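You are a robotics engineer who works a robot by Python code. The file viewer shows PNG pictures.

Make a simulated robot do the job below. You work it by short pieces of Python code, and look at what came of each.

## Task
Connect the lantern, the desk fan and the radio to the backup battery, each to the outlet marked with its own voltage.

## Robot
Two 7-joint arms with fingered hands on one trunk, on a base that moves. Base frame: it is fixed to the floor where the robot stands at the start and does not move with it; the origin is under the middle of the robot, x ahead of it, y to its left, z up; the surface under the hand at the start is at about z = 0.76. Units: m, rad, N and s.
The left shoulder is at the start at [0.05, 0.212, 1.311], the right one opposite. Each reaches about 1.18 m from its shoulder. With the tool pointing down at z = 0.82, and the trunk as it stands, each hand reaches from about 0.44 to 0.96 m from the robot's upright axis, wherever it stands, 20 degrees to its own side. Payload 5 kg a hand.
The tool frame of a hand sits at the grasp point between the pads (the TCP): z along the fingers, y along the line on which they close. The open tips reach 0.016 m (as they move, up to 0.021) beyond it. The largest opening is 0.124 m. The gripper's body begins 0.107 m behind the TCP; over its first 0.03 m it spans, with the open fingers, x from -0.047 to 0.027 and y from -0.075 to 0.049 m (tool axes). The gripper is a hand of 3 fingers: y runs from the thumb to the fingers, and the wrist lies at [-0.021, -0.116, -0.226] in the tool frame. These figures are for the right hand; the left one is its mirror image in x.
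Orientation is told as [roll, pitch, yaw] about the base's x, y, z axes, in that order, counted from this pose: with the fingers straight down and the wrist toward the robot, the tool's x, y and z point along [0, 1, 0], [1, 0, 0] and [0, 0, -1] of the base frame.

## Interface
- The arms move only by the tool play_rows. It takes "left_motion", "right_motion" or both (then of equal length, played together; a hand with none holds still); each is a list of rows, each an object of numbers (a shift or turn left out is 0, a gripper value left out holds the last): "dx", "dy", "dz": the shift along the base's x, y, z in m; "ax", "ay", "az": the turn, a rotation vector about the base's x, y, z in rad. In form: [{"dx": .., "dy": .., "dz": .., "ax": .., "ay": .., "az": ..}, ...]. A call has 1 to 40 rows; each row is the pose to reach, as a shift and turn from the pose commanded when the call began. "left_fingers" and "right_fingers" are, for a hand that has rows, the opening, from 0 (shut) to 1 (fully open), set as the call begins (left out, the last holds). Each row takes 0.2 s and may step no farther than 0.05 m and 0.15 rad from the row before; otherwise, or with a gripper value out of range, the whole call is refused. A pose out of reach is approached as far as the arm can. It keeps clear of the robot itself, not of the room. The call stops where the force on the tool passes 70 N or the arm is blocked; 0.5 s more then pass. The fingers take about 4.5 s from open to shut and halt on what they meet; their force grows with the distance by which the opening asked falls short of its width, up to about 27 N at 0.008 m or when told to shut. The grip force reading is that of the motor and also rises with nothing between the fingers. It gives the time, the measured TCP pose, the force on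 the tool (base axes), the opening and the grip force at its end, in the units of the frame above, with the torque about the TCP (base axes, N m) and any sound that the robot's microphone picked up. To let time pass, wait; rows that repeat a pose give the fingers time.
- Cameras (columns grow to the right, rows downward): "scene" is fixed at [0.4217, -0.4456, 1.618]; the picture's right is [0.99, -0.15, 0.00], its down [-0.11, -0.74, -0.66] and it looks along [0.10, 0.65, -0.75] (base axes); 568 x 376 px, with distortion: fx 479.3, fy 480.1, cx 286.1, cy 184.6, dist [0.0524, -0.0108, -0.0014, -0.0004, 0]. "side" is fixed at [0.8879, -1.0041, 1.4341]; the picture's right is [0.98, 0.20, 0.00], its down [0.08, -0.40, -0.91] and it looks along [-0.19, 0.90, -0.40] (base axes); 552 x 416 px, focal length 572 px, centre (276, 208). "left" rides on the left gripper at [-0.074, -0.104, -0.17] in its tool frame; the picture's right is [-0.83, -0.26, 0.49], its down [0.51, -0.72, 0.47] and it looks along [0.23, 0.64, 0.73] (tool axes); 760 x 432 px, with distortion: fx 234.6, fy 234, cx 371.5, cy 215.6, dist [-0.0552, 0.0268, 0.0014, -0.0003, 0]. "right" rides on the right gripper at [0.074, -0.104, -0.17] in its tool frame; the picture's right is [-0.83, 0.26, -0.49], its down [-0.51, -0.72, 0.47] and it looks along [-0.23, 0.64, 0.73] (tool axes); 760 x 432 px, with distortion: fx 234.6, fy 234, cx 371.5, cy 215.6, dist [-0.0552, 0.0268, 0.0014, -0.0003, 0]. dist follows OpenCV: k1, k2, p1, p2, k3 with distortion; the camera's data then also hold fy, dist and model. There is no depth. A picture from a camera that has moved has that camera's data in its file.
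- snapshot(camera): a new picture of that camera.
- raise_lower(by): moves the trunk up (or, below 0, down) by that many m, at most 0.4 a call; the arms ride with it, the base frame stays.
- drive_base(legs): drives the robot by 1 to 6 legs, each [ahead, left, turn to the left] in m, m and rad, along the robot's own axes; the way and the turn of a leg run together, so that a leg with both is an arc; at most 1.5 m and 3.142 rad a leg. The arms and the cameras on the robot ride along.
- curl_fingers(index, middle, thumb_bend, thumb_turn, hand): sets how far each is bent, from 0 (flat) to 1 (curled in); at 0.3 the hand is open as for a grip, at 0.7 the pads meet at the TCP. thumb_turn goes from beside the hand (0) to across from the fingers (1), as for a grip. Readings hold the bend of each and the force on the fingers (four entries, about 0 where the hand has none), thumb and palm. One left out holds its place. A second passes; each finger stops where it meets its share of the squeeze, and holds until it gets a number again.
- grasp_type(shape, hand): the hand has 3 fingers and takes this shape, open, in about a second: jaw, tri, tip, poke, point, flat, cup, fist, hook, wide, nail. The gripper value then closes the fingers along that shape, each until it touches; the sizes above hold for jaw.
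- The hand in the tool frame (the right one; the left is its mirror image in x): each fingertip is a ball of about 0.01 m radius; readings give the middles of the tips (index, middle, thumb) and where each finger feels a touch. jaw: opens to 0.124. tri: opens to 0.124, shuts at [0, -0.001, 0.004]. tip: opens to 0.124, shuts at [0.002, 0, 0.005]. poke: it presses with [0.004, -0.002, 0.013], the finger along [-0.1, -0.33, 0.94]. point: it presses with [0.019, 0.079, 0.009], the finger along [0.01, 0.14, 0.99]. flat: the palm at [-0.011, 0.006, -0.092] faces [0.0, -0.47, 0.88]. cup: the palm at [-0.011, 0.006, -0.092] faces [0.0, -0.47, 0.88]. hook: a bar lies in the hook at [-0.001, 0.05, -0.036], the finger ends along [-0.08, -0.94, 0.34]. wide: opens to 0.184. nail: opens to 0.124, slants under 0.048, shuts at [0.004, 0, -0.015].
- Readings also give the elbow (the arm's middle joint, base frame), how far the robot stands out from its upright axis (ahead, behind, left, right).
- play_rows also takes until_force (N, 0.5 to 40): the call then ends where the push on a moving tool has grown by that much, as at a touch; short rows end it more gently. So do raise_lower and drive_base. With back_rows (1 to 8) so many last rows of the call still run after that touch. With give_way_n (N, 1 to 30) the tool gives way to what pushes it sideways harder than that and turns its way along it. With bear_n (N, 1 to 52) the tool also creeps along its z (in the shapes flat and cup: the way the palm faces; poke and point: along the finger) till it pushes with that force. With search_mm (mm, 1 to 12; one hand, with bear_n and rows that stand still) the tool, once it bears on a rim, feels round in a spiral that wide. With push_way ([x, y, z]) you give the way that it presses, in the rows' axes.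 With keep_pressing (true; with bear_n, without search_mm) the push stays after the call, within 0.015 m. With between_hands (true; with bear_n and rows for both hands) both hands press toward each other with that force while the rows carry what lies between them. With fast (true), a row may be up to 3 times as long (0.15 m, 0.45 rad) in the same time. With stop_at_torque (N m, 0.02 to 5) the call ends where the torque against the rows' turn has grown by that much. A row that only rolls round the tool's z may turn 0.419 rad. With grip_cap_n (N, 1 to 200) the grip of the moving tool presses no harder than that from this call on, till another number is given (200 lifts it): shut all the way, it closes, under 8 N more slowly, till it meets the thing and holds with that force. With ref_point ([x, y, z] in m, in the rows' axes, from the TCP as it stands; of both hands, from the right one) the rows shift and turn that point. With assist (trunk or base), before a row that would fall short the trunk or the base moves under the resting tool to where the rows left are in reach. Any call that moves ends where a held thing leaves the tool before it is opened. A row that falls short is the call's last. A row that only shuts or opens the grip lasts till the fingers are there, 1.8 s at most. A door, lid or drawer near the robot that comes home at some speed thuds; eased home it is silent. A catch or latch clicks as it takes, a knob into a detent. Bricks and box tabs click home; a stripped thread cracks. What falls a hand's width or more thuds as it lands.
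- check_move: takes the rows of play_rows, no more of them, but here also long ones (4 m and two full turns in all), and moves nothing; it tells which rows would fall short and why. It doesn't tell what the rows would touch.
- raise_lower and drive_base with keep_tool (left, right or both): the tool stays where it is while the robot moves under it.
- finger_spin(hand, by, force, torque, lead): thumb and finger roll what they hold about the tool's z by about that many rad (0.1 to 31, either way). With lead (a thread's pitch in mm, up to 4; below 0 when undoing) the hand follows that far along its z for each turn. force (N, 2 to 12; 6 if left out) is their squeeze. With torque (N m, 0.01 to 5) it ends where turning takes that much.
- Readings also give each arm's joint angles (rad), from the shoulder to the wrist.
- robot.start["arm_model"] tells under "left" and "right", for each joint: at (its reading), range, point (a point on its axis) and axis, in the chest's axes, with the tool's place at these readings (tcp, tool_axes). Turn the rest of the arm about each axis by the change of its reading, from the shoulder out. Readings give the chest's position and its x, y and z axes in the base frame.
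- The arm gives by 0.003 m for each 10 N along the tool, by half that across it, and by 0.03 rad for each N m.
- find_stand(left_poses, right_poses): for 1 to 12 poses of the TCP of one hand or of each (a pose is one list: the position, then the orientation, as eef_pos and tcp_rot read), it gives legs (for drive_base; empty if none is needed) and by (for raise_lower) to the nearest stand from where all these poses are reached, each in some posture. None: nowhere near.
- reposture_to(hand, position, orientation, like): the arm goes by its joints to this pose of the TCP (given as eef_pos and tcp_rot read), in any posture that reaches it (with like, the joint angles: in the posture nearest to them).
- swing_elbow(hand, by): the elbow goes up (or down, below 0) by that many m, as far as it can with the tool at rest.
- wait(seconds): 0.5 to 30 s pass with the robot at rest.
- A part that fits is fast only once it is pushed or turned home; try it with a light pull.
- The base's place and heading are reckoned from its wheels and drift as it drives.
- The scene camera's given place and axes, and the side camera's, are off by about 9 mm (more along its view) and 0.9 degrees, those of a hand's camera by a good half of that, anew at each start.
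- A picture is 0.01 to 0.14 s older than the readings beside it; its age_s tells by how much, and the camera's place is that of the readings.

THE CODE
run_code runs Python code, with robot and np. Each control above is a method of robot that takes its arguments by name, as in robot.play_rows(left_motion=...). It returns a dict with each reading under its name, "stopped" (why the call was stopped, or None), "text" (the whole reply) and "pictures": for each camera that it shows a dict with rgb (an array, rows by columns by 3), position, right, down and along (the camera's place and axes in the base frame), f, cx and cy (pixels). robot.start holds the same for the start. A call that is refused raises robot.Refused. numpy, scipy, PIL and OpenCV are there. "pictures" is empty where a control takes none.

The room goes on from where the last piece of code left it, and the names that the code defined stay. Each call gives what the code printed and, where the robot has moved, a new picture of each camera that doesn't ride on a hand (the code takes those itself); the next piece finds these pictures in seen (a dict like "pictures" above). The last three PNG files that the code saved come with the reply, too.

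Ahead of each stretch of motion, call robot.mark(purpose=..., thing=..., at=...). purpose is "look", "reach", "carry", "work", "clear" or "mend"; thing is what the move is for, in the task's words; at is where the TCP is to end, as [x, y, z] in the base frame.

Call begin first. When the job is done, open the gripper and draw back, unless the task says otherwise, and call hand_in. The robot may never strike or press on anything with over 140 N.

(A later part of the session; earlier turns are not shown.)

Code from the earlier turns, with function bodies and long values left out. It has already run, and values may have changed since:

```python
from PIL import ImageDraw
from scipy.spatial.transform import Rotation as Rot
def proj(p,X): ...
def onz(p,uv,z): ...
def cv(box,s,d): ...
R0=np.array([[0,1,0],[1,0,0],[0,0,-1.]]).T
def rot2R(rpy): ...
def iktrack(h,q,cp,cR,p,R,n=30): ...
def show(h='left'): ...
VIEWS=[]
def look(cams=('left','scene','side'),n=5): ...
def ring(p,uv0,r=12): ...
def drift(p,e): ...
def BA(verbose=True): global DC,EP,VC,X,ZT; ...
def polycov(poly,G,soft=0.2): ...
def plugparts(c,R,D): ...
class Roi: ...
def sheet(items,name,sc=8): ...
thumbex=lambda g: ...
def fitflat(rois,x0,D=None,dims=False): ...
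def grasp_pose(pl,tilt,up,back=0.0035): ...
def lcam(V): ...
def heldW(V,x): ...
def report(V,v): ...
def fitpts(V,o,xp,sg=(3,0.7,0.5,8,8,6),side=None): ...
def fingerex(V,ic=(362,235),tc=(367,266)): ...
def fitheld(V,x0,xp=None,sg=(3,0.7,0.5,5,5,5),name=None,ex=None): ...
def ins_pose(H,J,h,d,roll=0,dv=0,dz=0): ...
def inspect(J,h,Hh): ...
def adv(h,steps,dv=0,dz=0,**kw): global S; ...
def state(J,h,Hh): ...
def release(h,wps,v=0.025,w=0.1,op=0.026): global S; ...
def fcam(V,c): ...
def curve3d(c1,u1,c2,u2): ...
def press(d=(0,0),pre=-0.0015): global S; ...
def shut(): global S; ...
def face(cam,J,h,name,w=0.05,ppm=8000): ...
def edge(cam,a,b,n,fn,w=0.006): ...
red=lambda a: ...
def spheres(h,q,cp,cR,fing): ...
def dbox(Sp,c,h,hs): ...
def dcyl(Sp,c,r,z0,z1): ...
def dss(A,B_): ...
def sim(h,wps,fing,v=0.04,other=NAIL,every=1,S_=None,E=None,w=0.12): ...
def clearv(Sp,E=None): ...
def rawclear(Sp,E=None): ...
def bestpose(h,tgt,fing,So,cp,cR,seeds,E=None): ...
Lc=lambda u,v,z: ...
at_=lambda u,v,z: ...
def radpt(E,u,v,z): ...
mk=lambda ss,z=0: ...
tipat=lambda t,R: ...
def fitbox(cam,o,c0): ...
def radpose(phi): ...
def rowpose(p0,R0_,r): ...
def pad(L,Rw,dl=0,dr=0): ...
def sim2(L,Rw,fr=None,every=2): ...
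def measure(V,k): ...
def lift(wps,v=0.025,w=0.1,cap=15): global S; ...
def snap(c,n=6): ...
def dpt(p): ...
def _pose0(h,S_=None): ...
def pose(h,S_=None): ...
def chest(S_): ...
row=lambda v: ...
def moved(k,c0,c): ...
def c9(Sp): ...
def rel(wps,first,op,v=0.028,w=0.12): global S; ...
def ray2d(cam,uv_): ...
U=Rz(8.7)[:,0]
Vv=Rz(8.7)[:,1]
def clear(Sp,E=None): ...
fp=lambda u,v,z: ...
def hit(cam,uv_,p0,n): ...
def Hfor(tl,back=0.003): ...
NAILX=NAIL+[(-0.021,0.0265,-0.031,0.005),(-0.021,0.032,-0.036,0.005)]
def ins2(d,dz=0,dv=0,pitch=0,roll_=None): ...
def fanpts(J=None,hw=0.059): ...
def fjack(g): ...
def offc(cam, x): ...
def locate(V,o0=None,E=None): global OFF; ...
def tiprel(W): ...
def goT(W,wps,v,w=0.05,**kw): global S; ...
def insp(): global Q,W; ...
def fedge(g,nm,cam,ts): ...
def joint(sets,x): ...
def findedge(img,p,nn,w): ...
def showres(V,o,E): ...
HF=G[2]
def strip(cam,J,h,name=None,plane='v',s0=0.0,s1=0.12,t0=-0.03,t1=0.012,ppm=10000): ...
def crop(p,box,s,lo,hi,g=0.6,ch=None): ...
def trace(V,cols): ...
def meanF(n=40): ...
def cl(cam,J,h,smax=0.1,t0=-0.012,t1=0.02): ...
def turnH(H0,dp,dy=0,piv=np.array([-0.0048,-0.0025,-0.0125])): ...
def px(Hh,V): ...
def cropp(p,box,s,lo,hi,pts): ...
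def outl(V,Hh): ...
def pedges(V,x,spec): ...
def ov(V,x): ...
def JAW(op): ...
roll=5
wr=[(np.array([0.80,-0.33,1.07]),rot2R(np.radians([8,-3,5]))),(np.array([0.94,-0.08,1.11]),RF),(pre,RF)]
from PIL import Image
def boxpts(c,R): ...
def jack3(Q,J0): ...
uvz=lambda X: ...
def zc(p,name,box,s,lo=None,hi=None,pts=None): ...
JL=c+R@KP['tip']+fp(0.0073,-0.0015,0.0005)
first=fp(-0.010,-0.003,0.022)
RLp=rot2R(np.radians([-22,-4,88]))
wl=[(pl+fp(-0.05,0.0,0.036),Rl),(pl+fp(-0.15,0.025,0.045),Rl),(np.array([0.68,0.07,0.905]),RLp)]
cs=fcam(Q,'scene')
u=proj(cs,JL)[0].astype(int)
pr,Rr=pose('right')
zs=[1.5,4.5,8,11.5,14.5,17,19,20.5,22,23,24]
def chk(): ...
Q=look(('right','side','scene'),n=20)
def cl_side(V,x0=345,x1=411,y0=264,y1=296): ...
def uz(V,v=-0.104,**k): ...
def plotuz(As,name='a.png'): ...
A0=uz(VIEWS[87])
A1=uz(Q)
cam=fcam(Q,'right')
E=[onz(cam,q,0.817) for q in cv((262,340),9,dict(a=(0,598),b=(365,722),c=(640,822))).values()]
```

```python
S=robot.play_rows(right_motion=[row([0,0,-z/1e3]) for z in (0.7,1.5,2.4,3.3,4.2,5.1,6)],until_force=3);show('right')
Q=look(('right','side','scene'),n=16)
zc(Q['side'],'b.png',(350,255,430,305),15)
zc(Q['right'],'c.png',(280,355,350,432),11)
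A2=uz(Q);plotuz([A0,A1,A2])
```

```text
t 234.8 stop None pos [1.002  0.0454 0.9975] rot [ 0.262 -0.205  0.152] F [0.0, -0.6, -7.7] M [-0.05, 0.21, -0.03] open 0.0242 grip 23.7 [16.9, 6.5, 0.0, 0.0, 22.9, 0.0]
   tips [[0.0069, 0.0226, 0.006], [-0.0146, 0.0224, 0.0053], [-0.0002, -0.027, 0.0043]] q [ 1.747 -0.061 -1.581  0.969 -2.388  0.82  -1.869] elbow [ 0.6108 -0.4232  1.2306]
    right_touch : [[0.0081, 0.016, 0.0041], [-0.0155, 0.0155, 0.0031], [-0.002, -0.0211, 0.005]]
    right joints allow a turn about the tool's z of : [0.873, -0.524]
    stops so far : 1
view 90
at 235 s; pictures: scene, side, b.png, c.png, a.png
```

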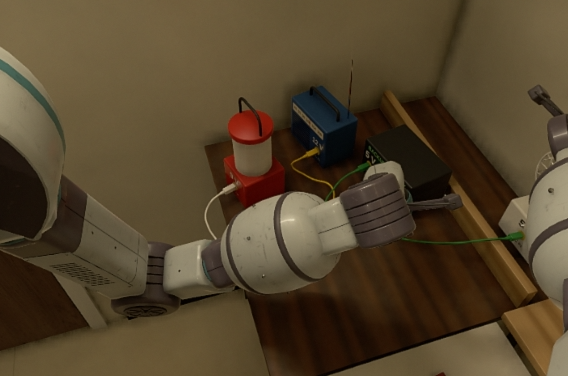

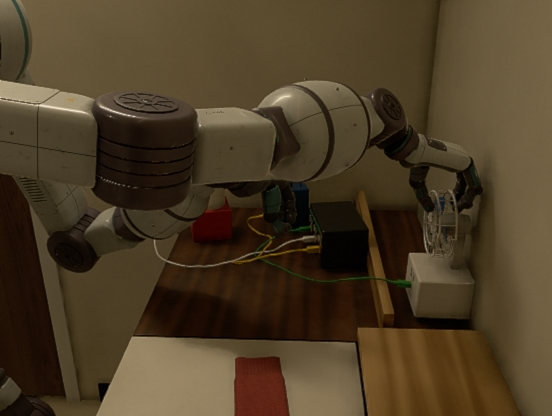

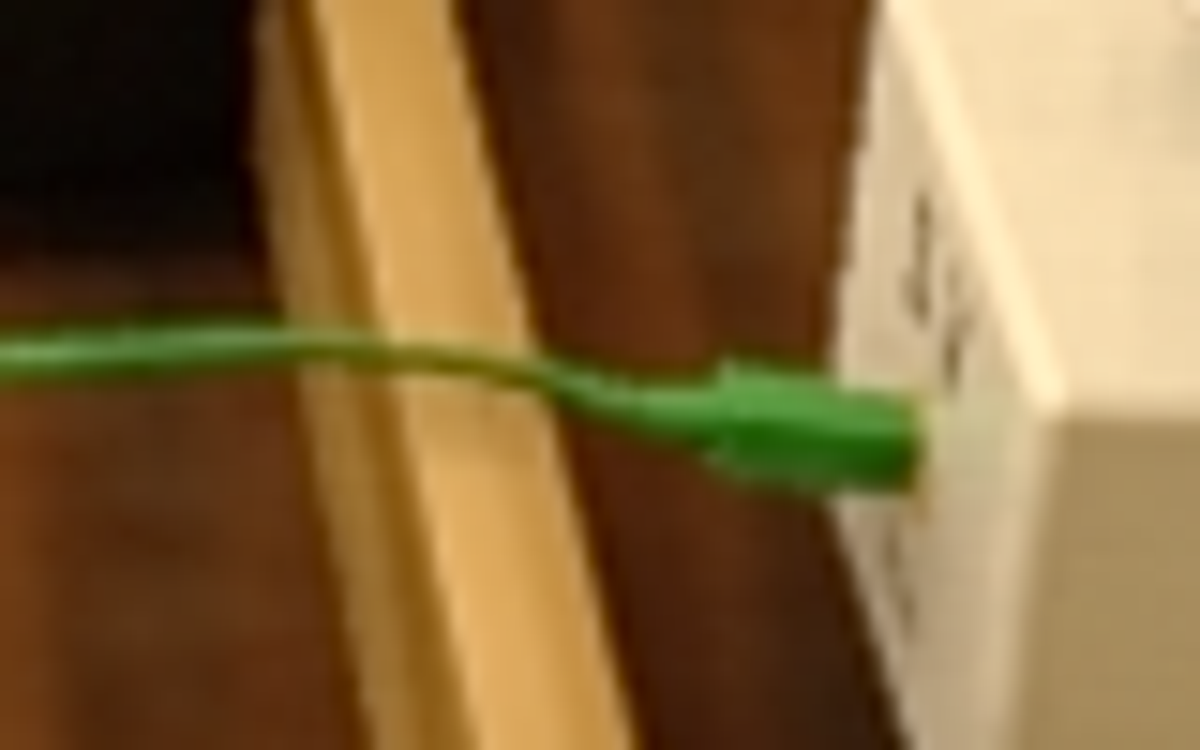

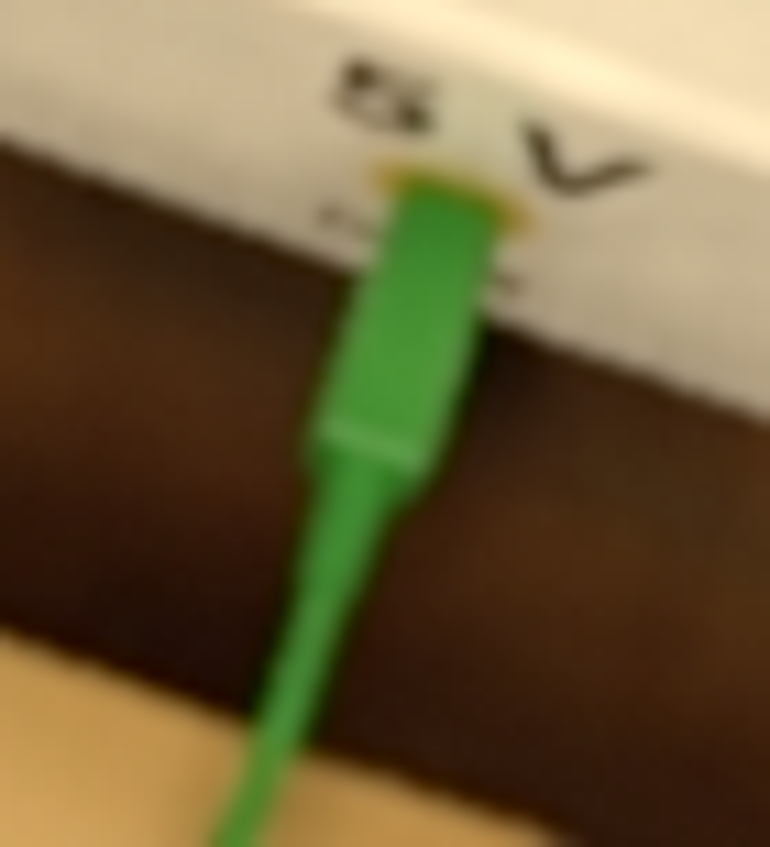

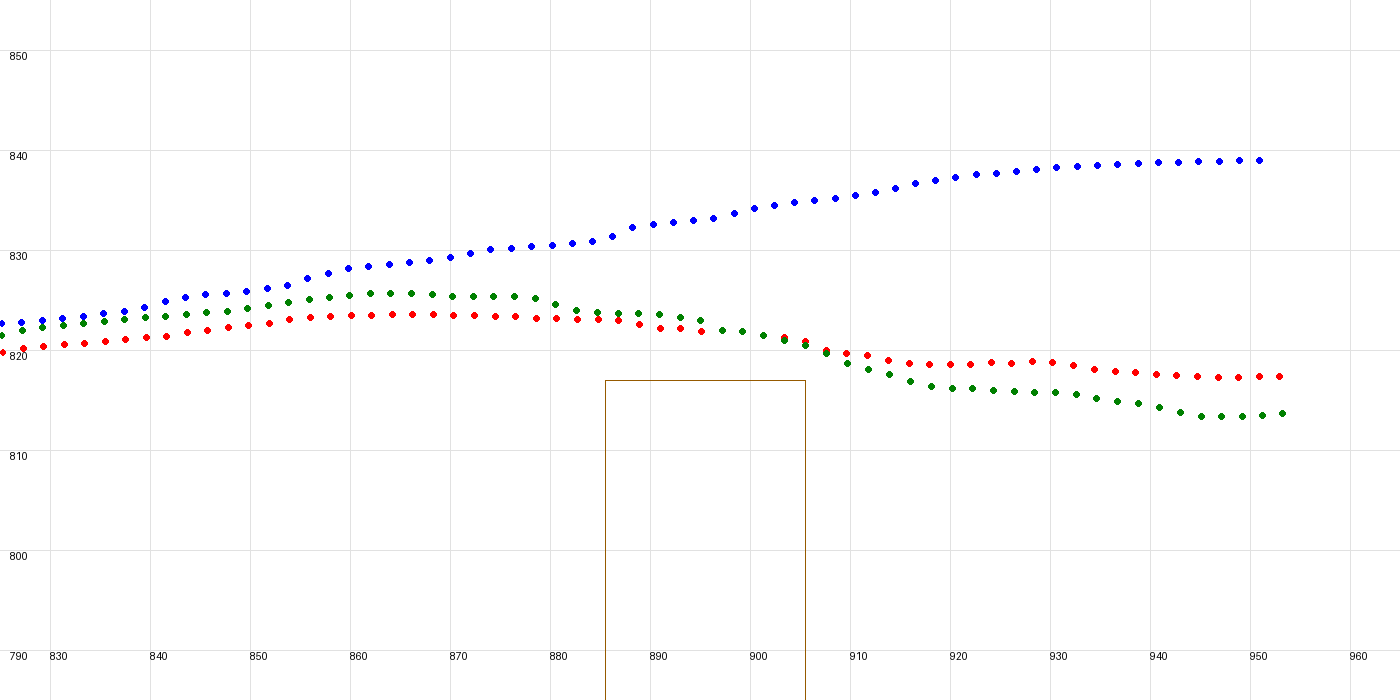

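```python
S=robot.play_rows(right_motion=[row([0,0,-z/1e3]) for z in np.r_[0.7,np.arange(1.6,11.7,1.0)]],until_force=3.5);show('right')
Q=look(('right','side','scene'),n=16)
zc(Q['side'],'b.png',(350,245,490,335),9)
zc(Q['right'],'c.png',(280,355,350,432),11)
A3=uz(Q);plotuz([A0,A1,A2,A3])
```

```text
t 237.5 stop stopped in row 11 (right hand): the force on the tool changed by as much as was asked; the commanded pose now lies on the row's line, as far along as the tool got pos [1.0007 0.0447 0.9891] rot [ 0.262 -0.203  0.152] F [-0.5, 0.2, -6.5] M [-0.01, 0.27, -0.03] open 0.0242 grip 23.6 [17.1, 6.8, 0.0, 0.0, 23.2, 0.0]
   tips [[0.0069, 0.0226, 0.006], [-0.0146, 0.0224, 0.0053], [-0.0002, -0.027, 0.0043]] q [ 1.74  -0.061 -1.587  0.965 -2.395  0.815 -1.864] elbow [ 0.6128 -0.421   1.2284]
    right_touch : [[0.0077, 0.0166, 0.004], [-0.0157, 0.0151, 0.0034], [-0.0004, -0.0199, 0.0053]]
    right joints allow a turn about the tool's z of : [0.873, -0.524]
    stops so far : 1
    stopped in row 11 (right hand) : the force on the tool changed by as much as was asked; the commanded pose now lies on the row's line, as far along as the tool got
view 91
at 237 s; pictures: scene, side, b.png, c.png, a.png
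```

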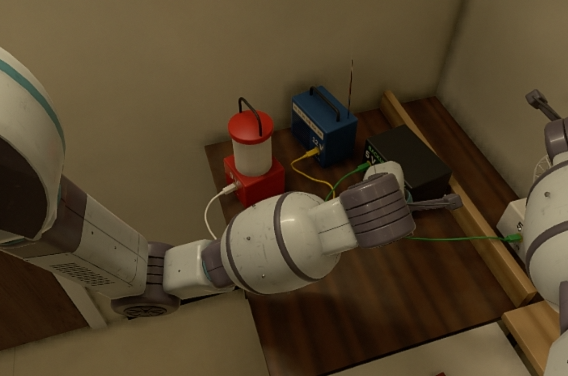

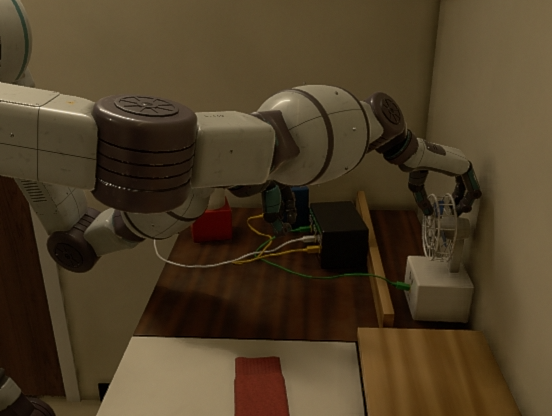

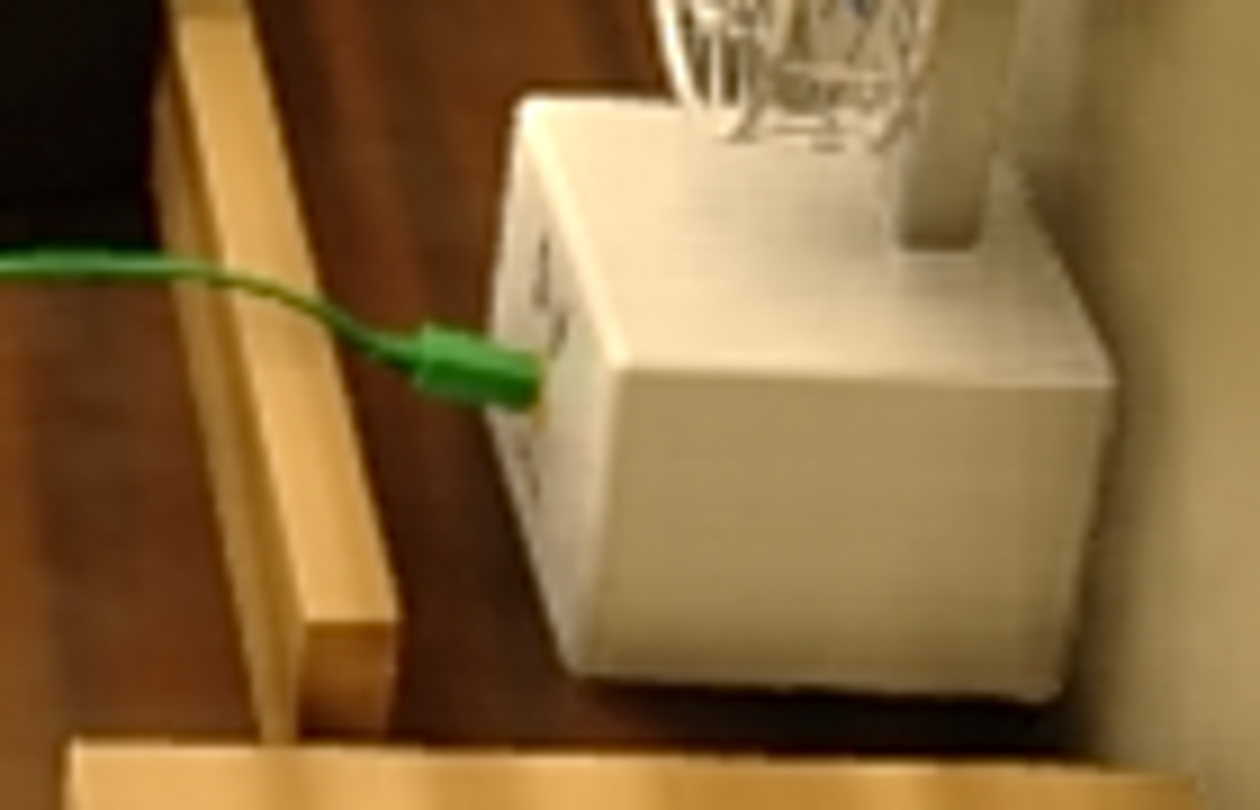

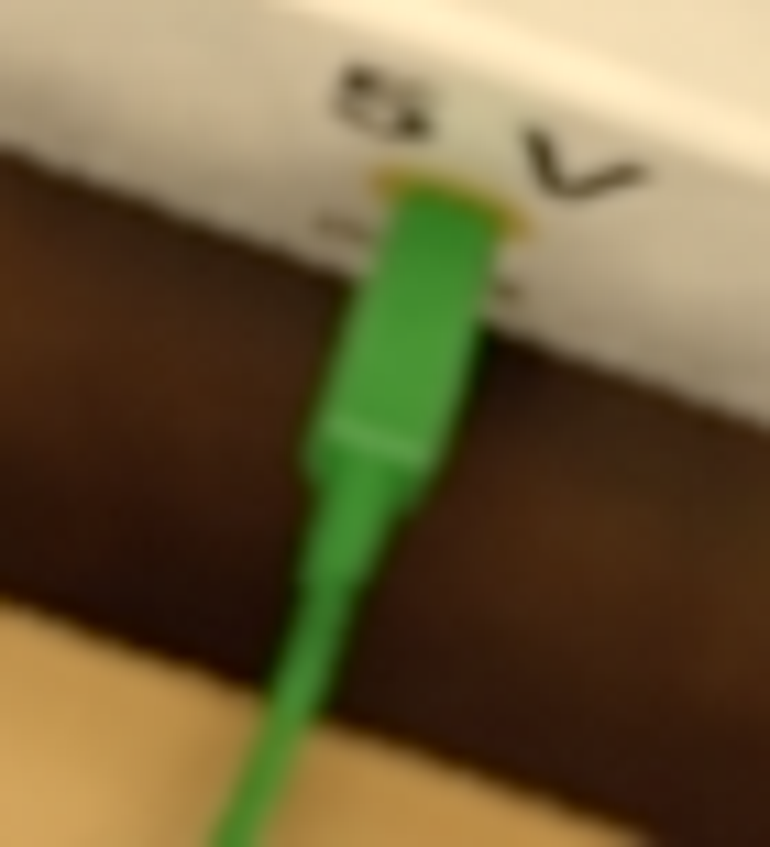

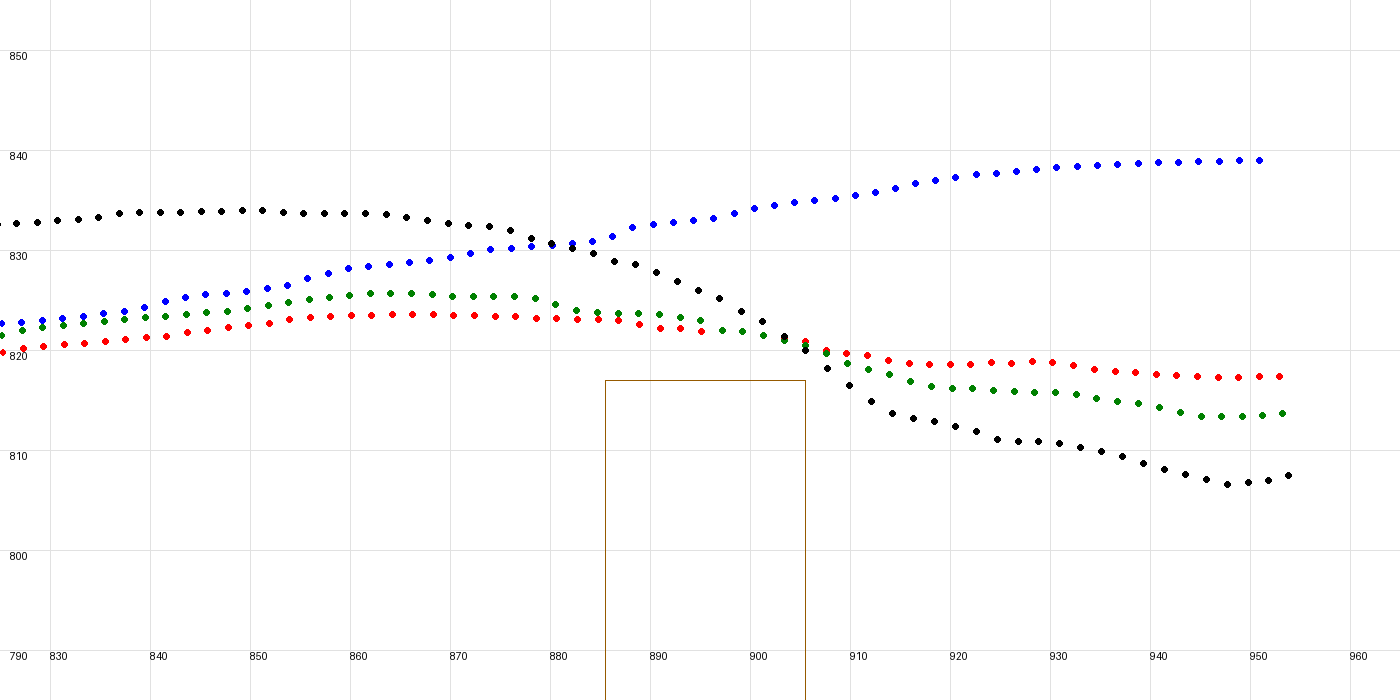

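```python
rows=[]
for t in (0.2,0.45,0.7,0.9,1.0):
    r_=row(fp(-0.002*t,0,-0.0035*t*t));a=-Vv*0.022*t;r_.update(ax=float(a[0]),ay=float(a[1]));rows.append(r_)
S=robot.play_rows(right_motion=rows);show('right')
Q=look(('right','side','scene'),n=16)
zc(Q['side'],'b.png',(350,245,490,335),9)
zc(VIEWS[77]['side'],'c.png',(350,245,490,335),9)
A4=uz(Q);plotuz([A0,A1,A2,A3,A4])
```

```text
t 238.7 stop None pos [0.9982 0.0445 0.9877] rot [ 0.264 -0.225  0.151] F [-0.2, -0.4, -0.3] M [-0.06, 0.26, -0.01] open 0.0244 grip 24.1 [17.1, 6.8, 0.0, 0.0, 24.6, 0.1]
   tips [[0.0069, 0.0226, 0.006], [-0.0146, 0.0224, 0.0053], [-0.0002, -0.027, 0.0043]] q [ 1.733 -0.052 -1.593  0.991 -2.44   0.81  -1.824] elbow [ 0.6126 -0.428   1.2242]
    right_touch : [[0.0078, 0.0163, 0.0042], [-0.0157, 0.0152, 0.0022], [-0.0005, -0.02, 0.0048]]
    right joints allow a turn about the tool's z of : [1.047, -0.524]
    stops so far : 1
view 92
at 239 s; pictures: scene, side, b.png, c.png, a.png
```

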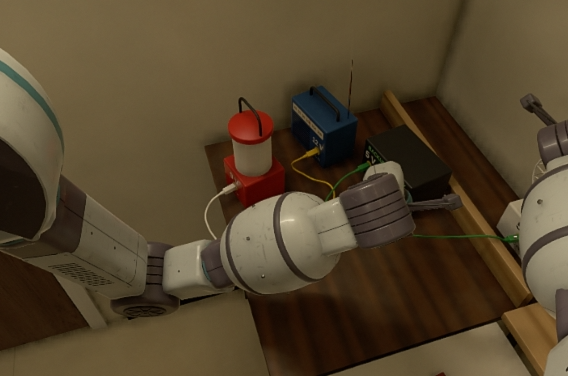

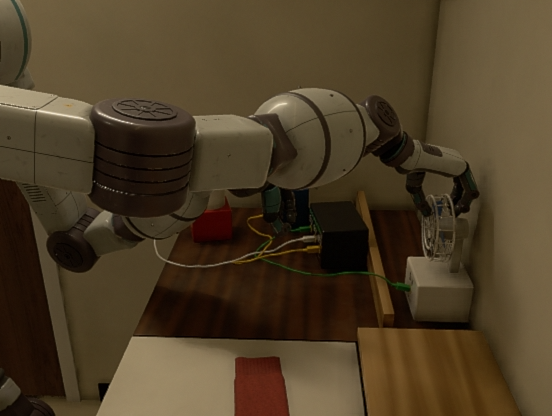

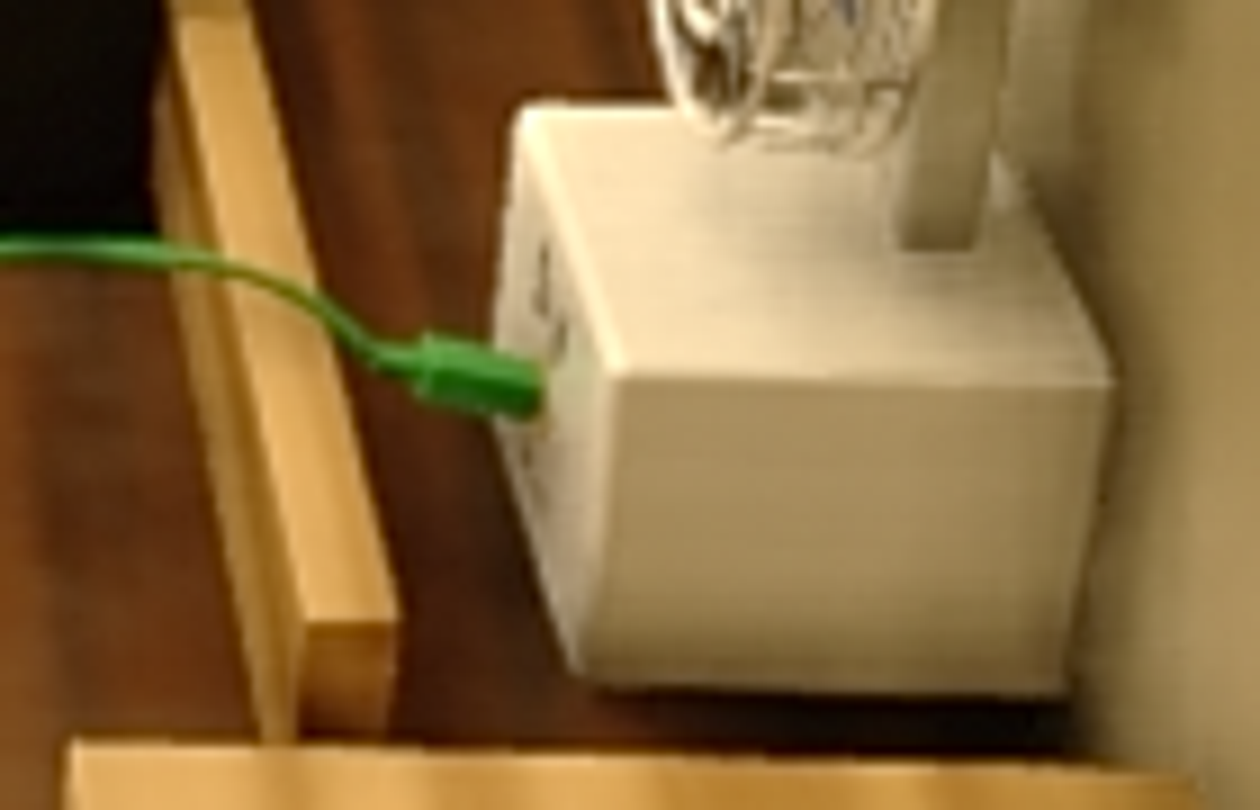

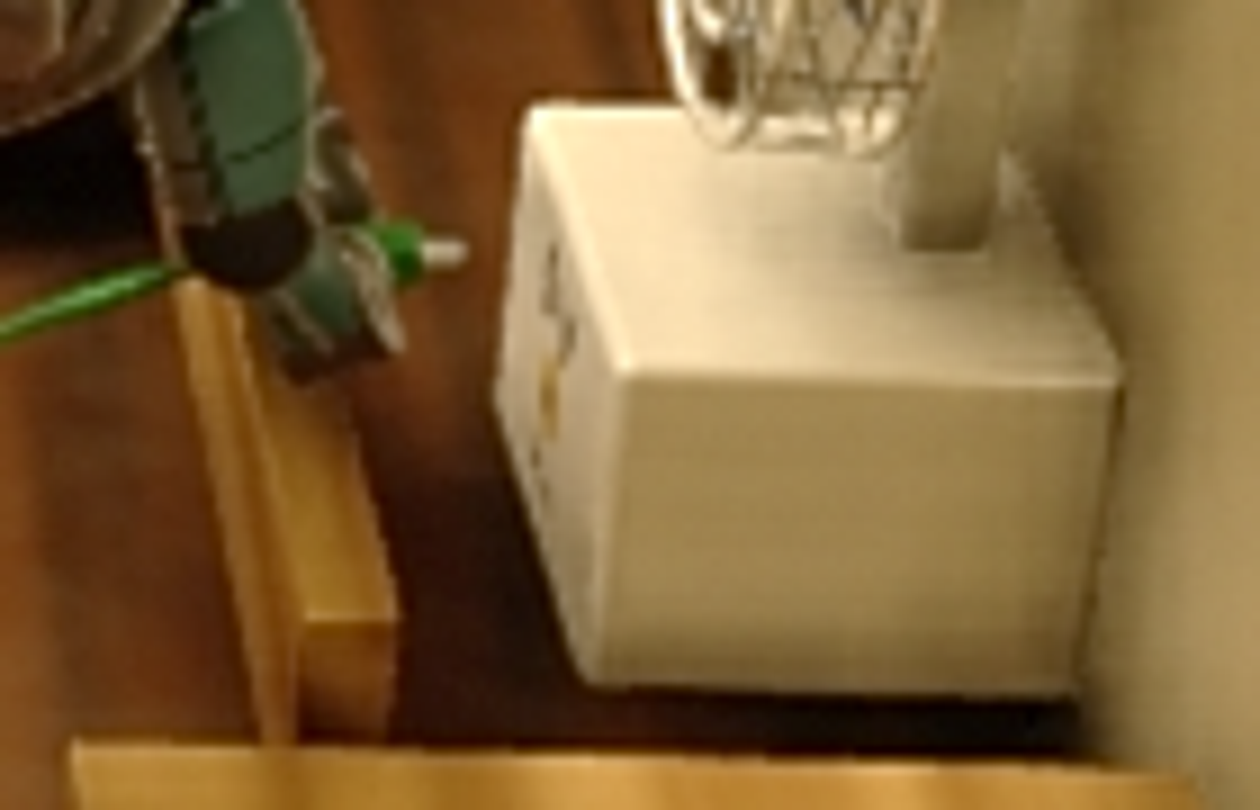

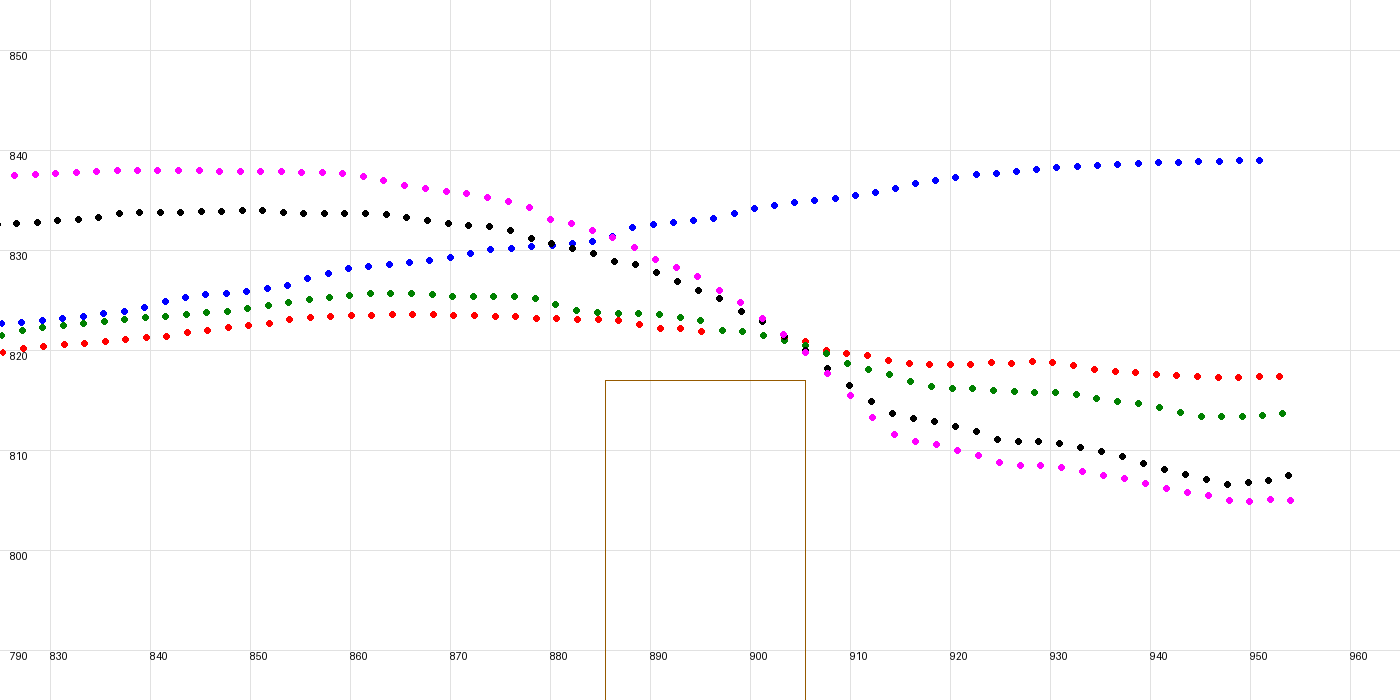

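```python
for p_,R_ in wr: print(np.round(p_,3),np.round(np.degrees(Rot.from_matrix(R_@R0.T).as_euler('xyz')),1))
print(VIEWS[74]['S']['right_eef_pos'],VIEWS[74]['S']['right_tcp_rot'])
pr,Rr=pose('right')
Rp=rot2R(VIEWS[74]['S']['right_tcp_rot'])
wo=[(pr+[0,0,0.03],Rr),(pr+[0,0,0.065]-0.002*U,Rr),(np.array([0.93,-0.07,1.11]),Rr),(np.array([0.80,-0.33,1.07]),wr[0][1]),(np.array([0.72,-0.45,0.99]),Rp)]
sim('right',wo,JAW(0.049),other=NAILX if not callable(NAILX) else NAILX(0.022),v=0.035)
```

```text
[ 0.8  -0.33  1.07] [ 8. -3.  5.]
[ 0.94 -0.08  1.11] [15.  -8.   8.8]
[0.997 0.048 1.042] [15.  -8.   8.8]
[0.7245, -0.4464, 0.9587] [-0.004, 0.009, 0.032]
0 [0.999 0.046 1.001] [ 1.75 -0.05 -1.59  1.   -2.42  0.82 -1.84] e 0.000 elb [ 0.61 -0.43  1.23] {'cage': (-0.0035, 20), 'wallB': (0.0231, 23)} arm (0.085, (26, 2))
1 [0.999 0.046 1.03 ] [ 1.78 -0.04 -1.57  1.02 -2.39  0.85 -1.85] e 0.000 elb [ 0.62 -0.43  1.25] {'cage': (0.0118, 16), 'wallB': (0.0234, 23)} arm (0.101, (26, 2))
2 [0.996 0.045 1.059] [ 1.81 -0.03 -1.56  1.05 -2.37  0.88 -1.86] e 0.000 elb [ 0.62 -0.44  1.26] {'cage': (0.0375, 16), 'wallB': (0.0268, 23)} arm (0.119, (26, 2))
3 [0.984 0.027 1.079] [ 1.83  0.03 -1.55  1.15 -2.37  0.93 -1.84] e 0.000 elb [ 0.62 -0.46  1.27] {'wallB': (0.0407, 23)} arm (0.139, (0, 2))
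4 [ 0.966 -0.004  1.096] [ 1.85  0.11 -1.54  1.29 -2.37  0.97 -1.81] e 0.000 elb [ 0.62 -0.5   1.28] {} arm (0.146, (0, 2))
5 [ 0.946 -0.04   1.106] [ 1.86  0.21 -1.54  1.42 -2.37  1.01 -1.78] e 0.000 elb [ 0.62 -0.55  1.28] {} arm (0.155, (0, 2))
6 [ 0.929 -0.073  1.11 ] [ 1.86  0.29 -1.54  1.53 -2.38  1.03 -1.76] e 0.000 elb [ 0.62 -0.59  1.29] {} arm (0.146, (14, 2))
7 [ 0.913 -0.102  1.109] [ 1.86  0.35 -1.54  1.62 -2.38  1.05 -1.74] e 0.000 elb [ 0.61 -0.62  1.29] {} arm (0.138, (14, 2))
8 [ 0.898 -0.133  1.107] [ 1.86  0.42 -1.54  1.69 -2.37  1.07 -1.74] e 0.000 elb [ 0.6  -0.65  1.29] {} arm (0.137, (14, 2))
9 [ 0.883 -0.165  1.104] [ 1.86  0.48 -1.54  1.76 -2.35  1.09 -1.74] e 0.000 elb [ 0.59 -0.68  1.29] {} arm (0.143, (14, 2))
10 [ 0.868 -0.196  1.099] [ 1.87  0.54 -1.55  1.82 -2.33  1.11 -1.75] e 0.000 elb [ 0.58 -0.7   1.29] {} arm (0.154, (15, 2))
11 [ 0.853 -0.228  1.094] [ 1.87  0.6  -1.55  1.88 -2.3   1.14 -1.75] e 0.000 elb [ 0.56 -0.73  1.29] {} arm (0.169, (15, 2))
12 [ 0.838 -0.259  1.087] [ 1.87  0.66 -1.56  1.93 -2.28  1.16 -1.76] e 0.000 elb [ 0.55 -0.75  1.29] {} arm (0.184, (2, 0))
13 [ 0.822 -0.29   1.081] [ 1.88  0.72 -1.57  1.97 -2.26  1.17 -1.77] e 0.000 elb [ 0.53 -0.77  1.29] {} arm (0.193, (2, 0))
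14 [ 0.807 -0.318  1.073] [ 1.88  0.77 -1.58  2.02 -2.25  1.19 -1.78] e 0.000 elb [ 0.52 -0.8   1.3 ] {} arm (0.203, (2, 0))
15 [ 0.791 -0.346  1.065] [ 1.87  0.83 -1.59  2.07 -2.25  1.21 -1.79] e 0.000 elb [ 0.5  -0.82  1.29] {} arm (0.212, (2, 0))
16 [ 0.774 -0.372  1.051] [ 1.87  0.88 -1.6   2.11 -2.26  1.22 -1.79] e 0.000 elb [ 0.49 -0.83  1.29] {} arm (0.219, (2, 0))
17 [ 0.758 -0.397  1.034] [ 1.85  0.92 -1.63  2.15 -2.28  1.23 -1.8 ] e 0.000 elb [ 0.47 -0.85  1.29] {} arm (0.225, (2, 0))
18 [ 0.741 -0.422  1.015] [ 1.84  0.97 -1.65  2.19 -2.32  1.25 -1.79] e 0.000 elb [ 0.45 -0.86  1.28] {} arm (0.232, (2, 0))
19 [ 0.727 -0.441  0.998] [ 1.82  1.   -1.67  2.21 -2.35  1.26 -1.79] e 0.000 elb [ 0.44 -0.87  1.28] {} arm (0.238, (2, 0))
20 [ 0.72 -0.45  0.99] [ 1.81  1.02 -1.68  2.23 -2.36  1.26 -1.79] e 0.000 elb [ 0.43 -0.88  1.28] {} arm (0.241, (2, 0))
21 every row is in reach
at 239 s; pictures: scene, side
```

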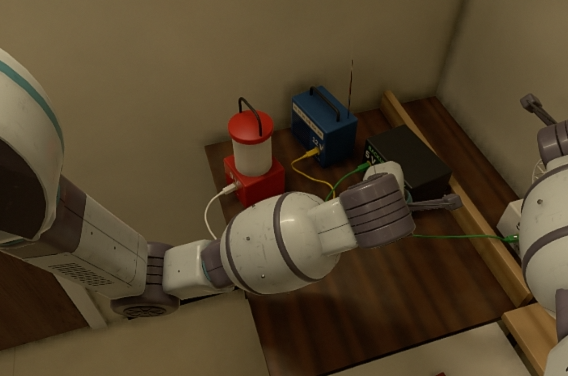

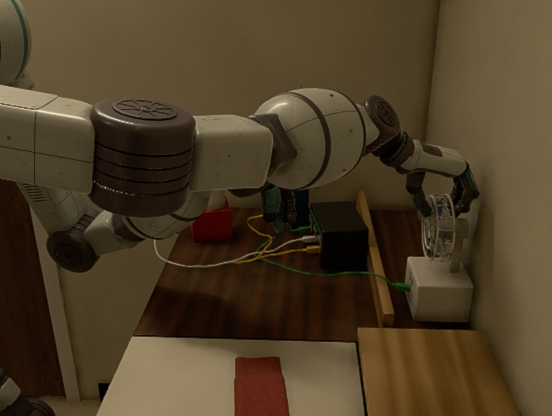

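```python
robot.mark(purpose='clear',thing='desk fan',at=[0.72,-0.45,0.97])
S=robot.play_rows(right_motion=[{}],right_fingers=0.05/0.124);show('right')
Q=look(('right','side','scene'),n=16)
zc(Q['side'],'b.png',(350,165,490,335),6)
zc(Q['right'],'c.png',(280,355,350,432),11)
A5=uz(Q);plotuz([A0,A1,A2,A3,A4,A5])
```

```text
t 242.2 stop None pos [0.9985 0.0441 0.9874] rot [ 0.261 -0.234  0.153] F [0.7, 0.0, -0.2] M [-0.01, -0.01, 0.03] open 0.0508 grip 0.1 [0.0, 0.0, 0.1, 0.1, 0.1, 0.1]
   tips [[0.0079, 0.035, 0.0043], [-0.0159, 0.0348, 0.0048], [-0.0006, -0.0361, 0.0033]] q [ 1.733 -0.051 -1.597  0.995 -2.452  0.81  -1.817] elbow [ 0.6099 -0.4258  1.2213]
    left_mean force : [0.2, -0.1, 0.16]
    right_mean force : [0.28, -0.2, -1.13]
    right joints allow a turn about the tool's z of : [1.047, -0.524]
    stops so far : 1
view 93
at 242 s; pictures: scene, side, b.png, c.png, a.png
```

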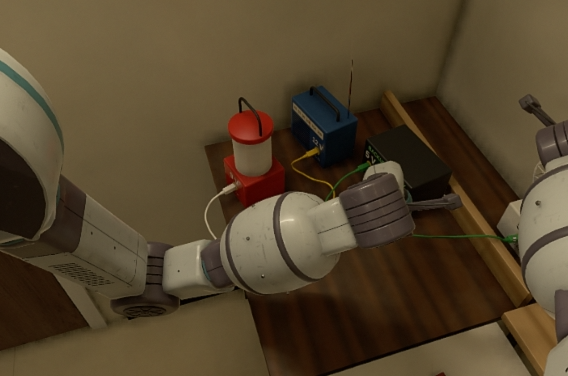

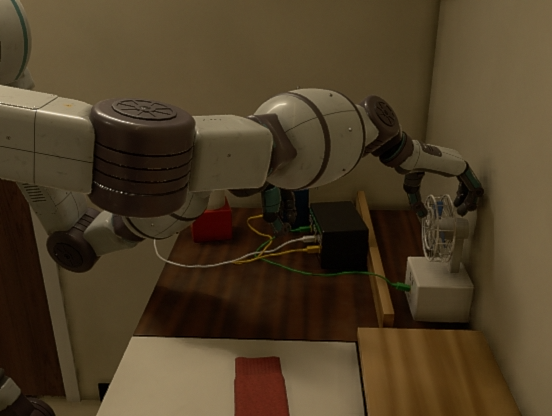

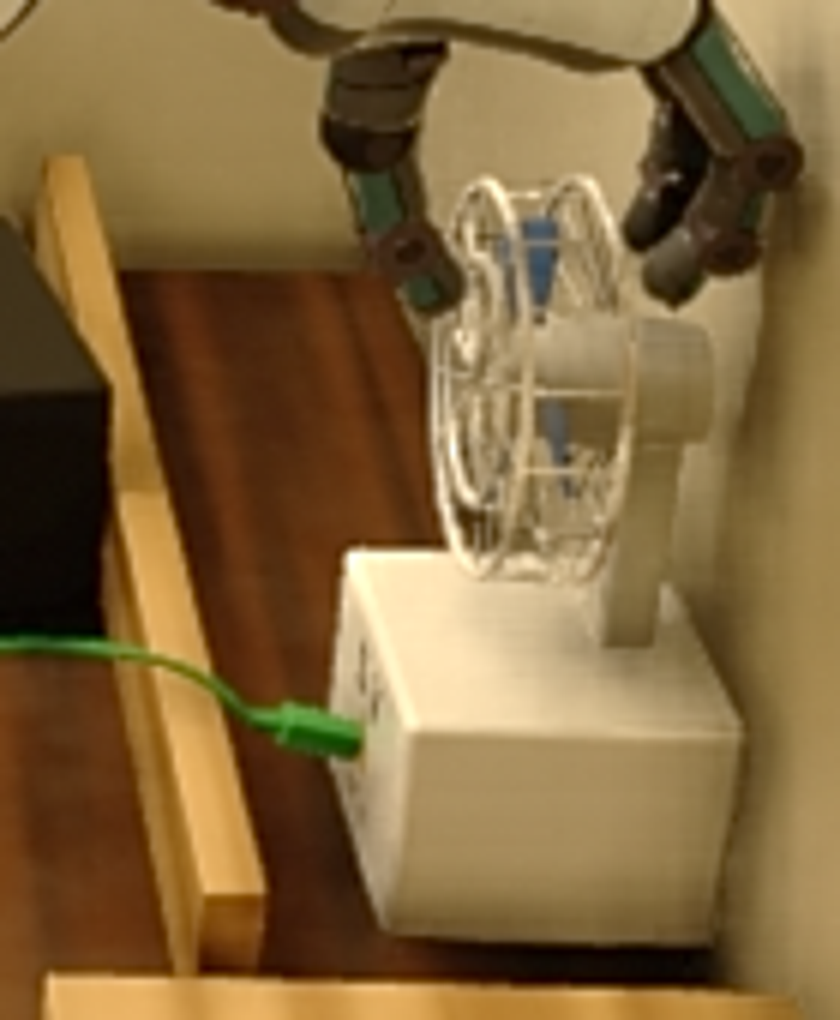

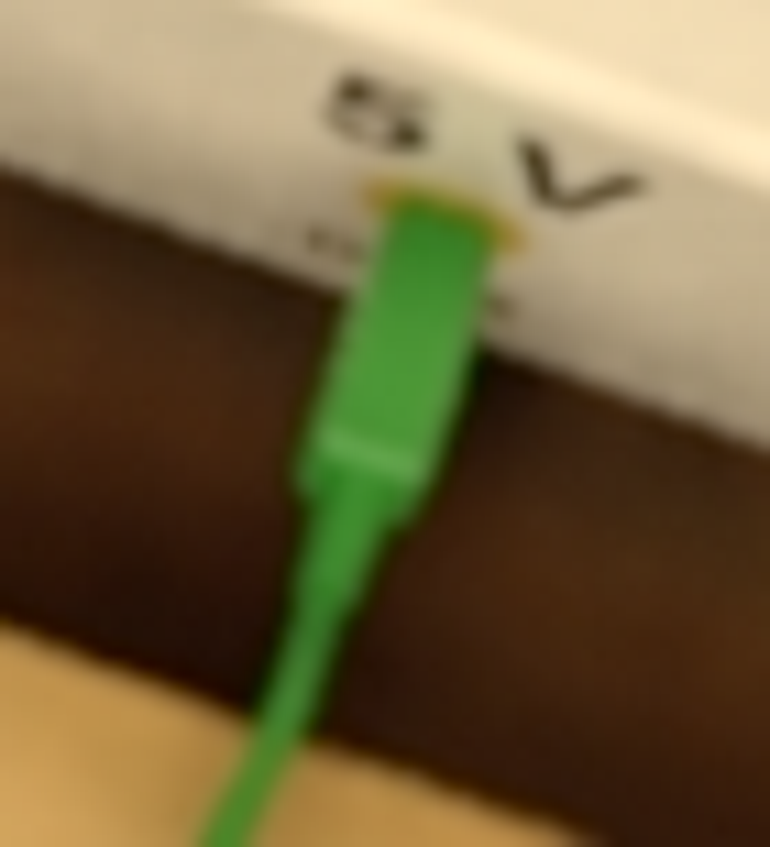

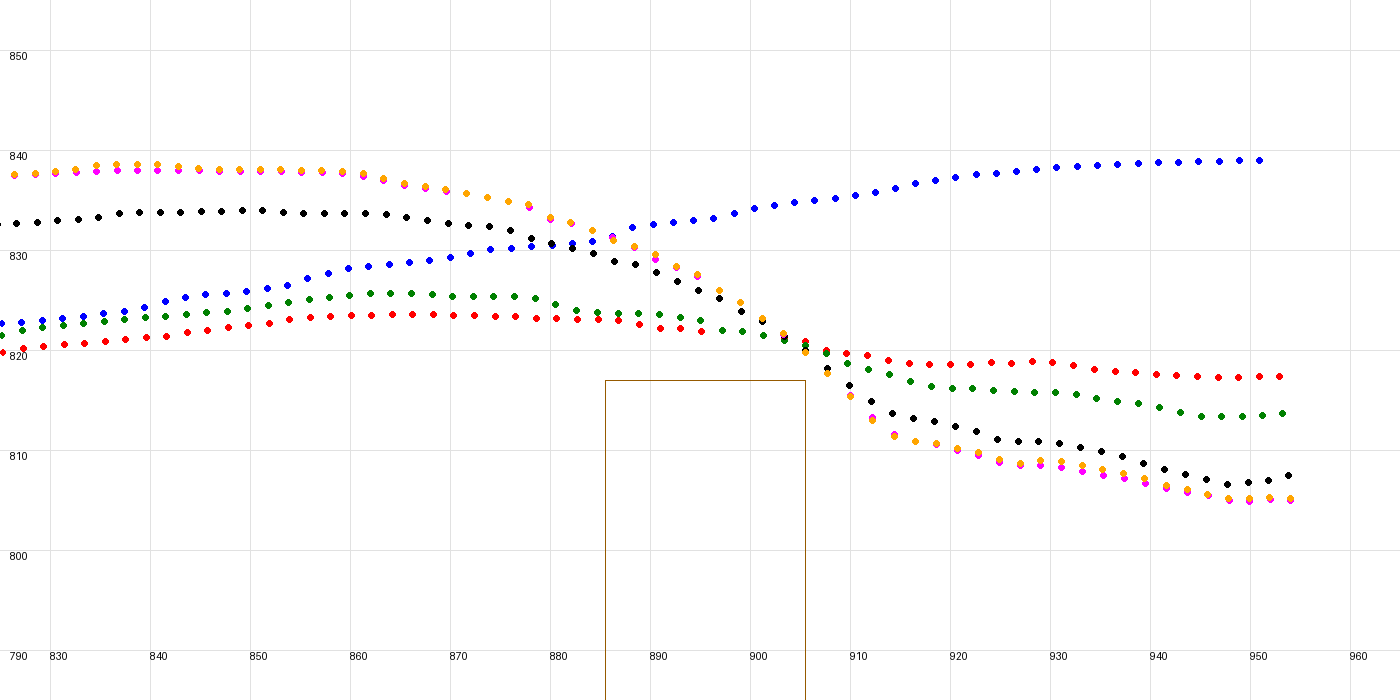

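```python
for i in range(65,74):
    s=VIEWS[i]['S'];print(i,uvz(np.array(s['left_eef_pos'])),np.round(np.degrees(s['left_tcp_rot']),1),s['left_force'],s['left_finger forces'])
print(NAILX, roll)
# plug position now
cam=fcam(Q,'right')
for k,(q,z) in dict(front=((440,212),0.805),rear=((372,455),0.810),sleeve=((325,605),0.808)).items(): print(k,uvz(onz(cam,cv((280,355),11,{0:q})[0],z)))
FJ2=fp(0.9567,-0.1035,0.7998)
for pit in (-6,-2,2,6):
    Hg=np.array([-7.5,-2.5,-9.5,-2.0,pit,-10]);p,Rt=ins_pose(Hg,FJ2,HF,-0.0094,5)
    cp,cR=chest(S);q=np.array(VIEWS[70]['S']['left_joint angles']);q,e,pts=iktrack('left',q,cp,cR,p,Rt,n=8)
    print(pit,uvz(p),np.round(np.degrees(Rot.from_matrix(Rt@R0.T).as_euler('xyz')),1),np.round(q,2),e,clear(spheres('left',q,cp,cR,NAILX)),[uvz(p+Rt@t) for t in ([-0.005,0.0219,-0.0153],[-0.0033,-0.0221,-0.0168])])
```

```text
65 [912.7 -96.6 832.8] [ -2.8 -15.   98.3] [-0.2, 0.6, 0.2] [17.4, 0.0, 0.1, 0.0, 17.4, 0.0]
66 [ 917.  -101.3  808. ] [  7.7 -14.9  96.2] [-0.5, -0.6, 0.2] [17.8, 0.0, 0.1, 0.0, 17.7, 0.1]
67 [920.4 -97.7 802.2] [  7.2 -15.3  96.4] [-0.1, -0.1, 3.6] [18.6, 0.1, 0.0, 0.0, 18.3, 0.0]
68 [920.4 -97.7 802.2] [  7.2 -15.3  96.4] [-0.1, -0.1, 3.6] [18.6, 0.1, 0.0, 0.0, 18.3, 0.0]
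69 [920.4 -97.7 801.7] [  7.2 -15.3  96.4] [0.2, -0.5, 0.4] [18.3, 0.0, 0.1, 0.0, 17.8, 0.1]
70 [920.4 -97.7 801.7] [  7.2 -15.3  96.4] [0.2, -0.5, 0.4] [18.3, 0.0, 0.1, 0.0, 17.8, 0.1]
71 [924.1 -96.6 803.5] [  0.  -14.4  96.8] [-2.7, -0.6, -2.0] [16.2, 0.0, 0.2, 0.0, 16.7, 0.0]
72 [924.1 -96.6 803.5] [  0.  -14.4  96.8] [-2.7, -0.6, -2.0] [16.2, 0.0, 0.2, 0.0, 16.7, 0.0]
73 [925.8 -99.3 800.2] [ -6.1 -14.6  98. ] [-2.2, 0.9, -0.8] [18.1, 0.1, 0.0, 0.0, 17.4, 0.1]
[(0.011, -0.03, -0.105, 0.019), (0.006, -0.042, -0.07, 0.016), (0.004, -0.045, -0.046, 0.012), (0.003, -0.046, -0.022, 0.011), (0.003, -0.018, -0.016, 0.0105), (0.012, 0.035, -0.078, 0.012), (0.01, 0.043, -0.059, 0.011), (0.009, 0.051, -0.039, 0.011), (0.007, 0.03, -0.017, 0.0105), (0.005, 0.013, -0.014, 0.01), (-0.0145, 0.0265, -0.0365, 0.011), (-0.016, 0.036, -0.058, 0.011), (-0.013, -0.008, -0.049, 0.011), (-0.021, 0.0265, -0.031, 0.005), (-0.021, 0.032, -0.036, 0.005)] 5
front [ 953.  -103.5  805. ]
rear [ 928.2 -104.5  810. ]
sleeve [ 915.6 -104.9  808. ]
-6 [ 936.3 -100.4  789.8] [ -6.2  -5.2 100.9] [ 1.07 -0.   -0.11  0.98 -0.68 -1.76  1.74] 3.897103563232263e-08 {'fan': (0.0075, 20), 'cage': (0.0217, 11), 'wallB': (0.0479, 2), 'tab': (0.0338, 16), 'rail': (0.0018, 25)} [array([938.8, -79.9, 807.5]), array([ 938.6, -123.8,  804.8])]
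-2 [ 937.  -100.3  789.4] [-10.2  -5.1 100.9] [ 1.03  0.01 -0.13  1.05 -0.68 -1.73  1.77] 2.7194799110210365e-16 {'fan': (0.008, 20), 'cage': (0.0273, 11), 'tab': (0.0335, 16), 'rail': (-0.0003, 25)} [array([938.5, -79.8, 807.2]), array([ 938.2, -123.8,  804.5])]
2 [ 937.8 -100.3  789. ] [-14.2  -4.9 100.9] [ 1.    0.01 -0.14  1.1  -0.68 -1.7   1.81] 2.8441001681421824e-16 {'fan': (0.0086, 20), 'cage': (0.032, 2), 'tab': (0.0332, 16), 'rail': (-0.0016, 25)} [array([938.1, -79.8, 806.9]), array([ 937.8, -123.8,  804.1])]
6 [ 938.6 -100.3  788.7] [-18.2  -4.8 100.8] [ 0.96  0.02 -0.15  1.15 -0.68 -1.66  1.85] 4.1191555942998253e-16 {'fan': (0.009, 20), 'cage': (0.0348, 2), 'tab': (0.0328, 16), 'rail': (-0.0029, 22)} [array([937.8, -79.8, 806.6]), array([ 937.3, -123.8,  803.8])]
at 242 s; pictures: none, as the robot has not moved
```

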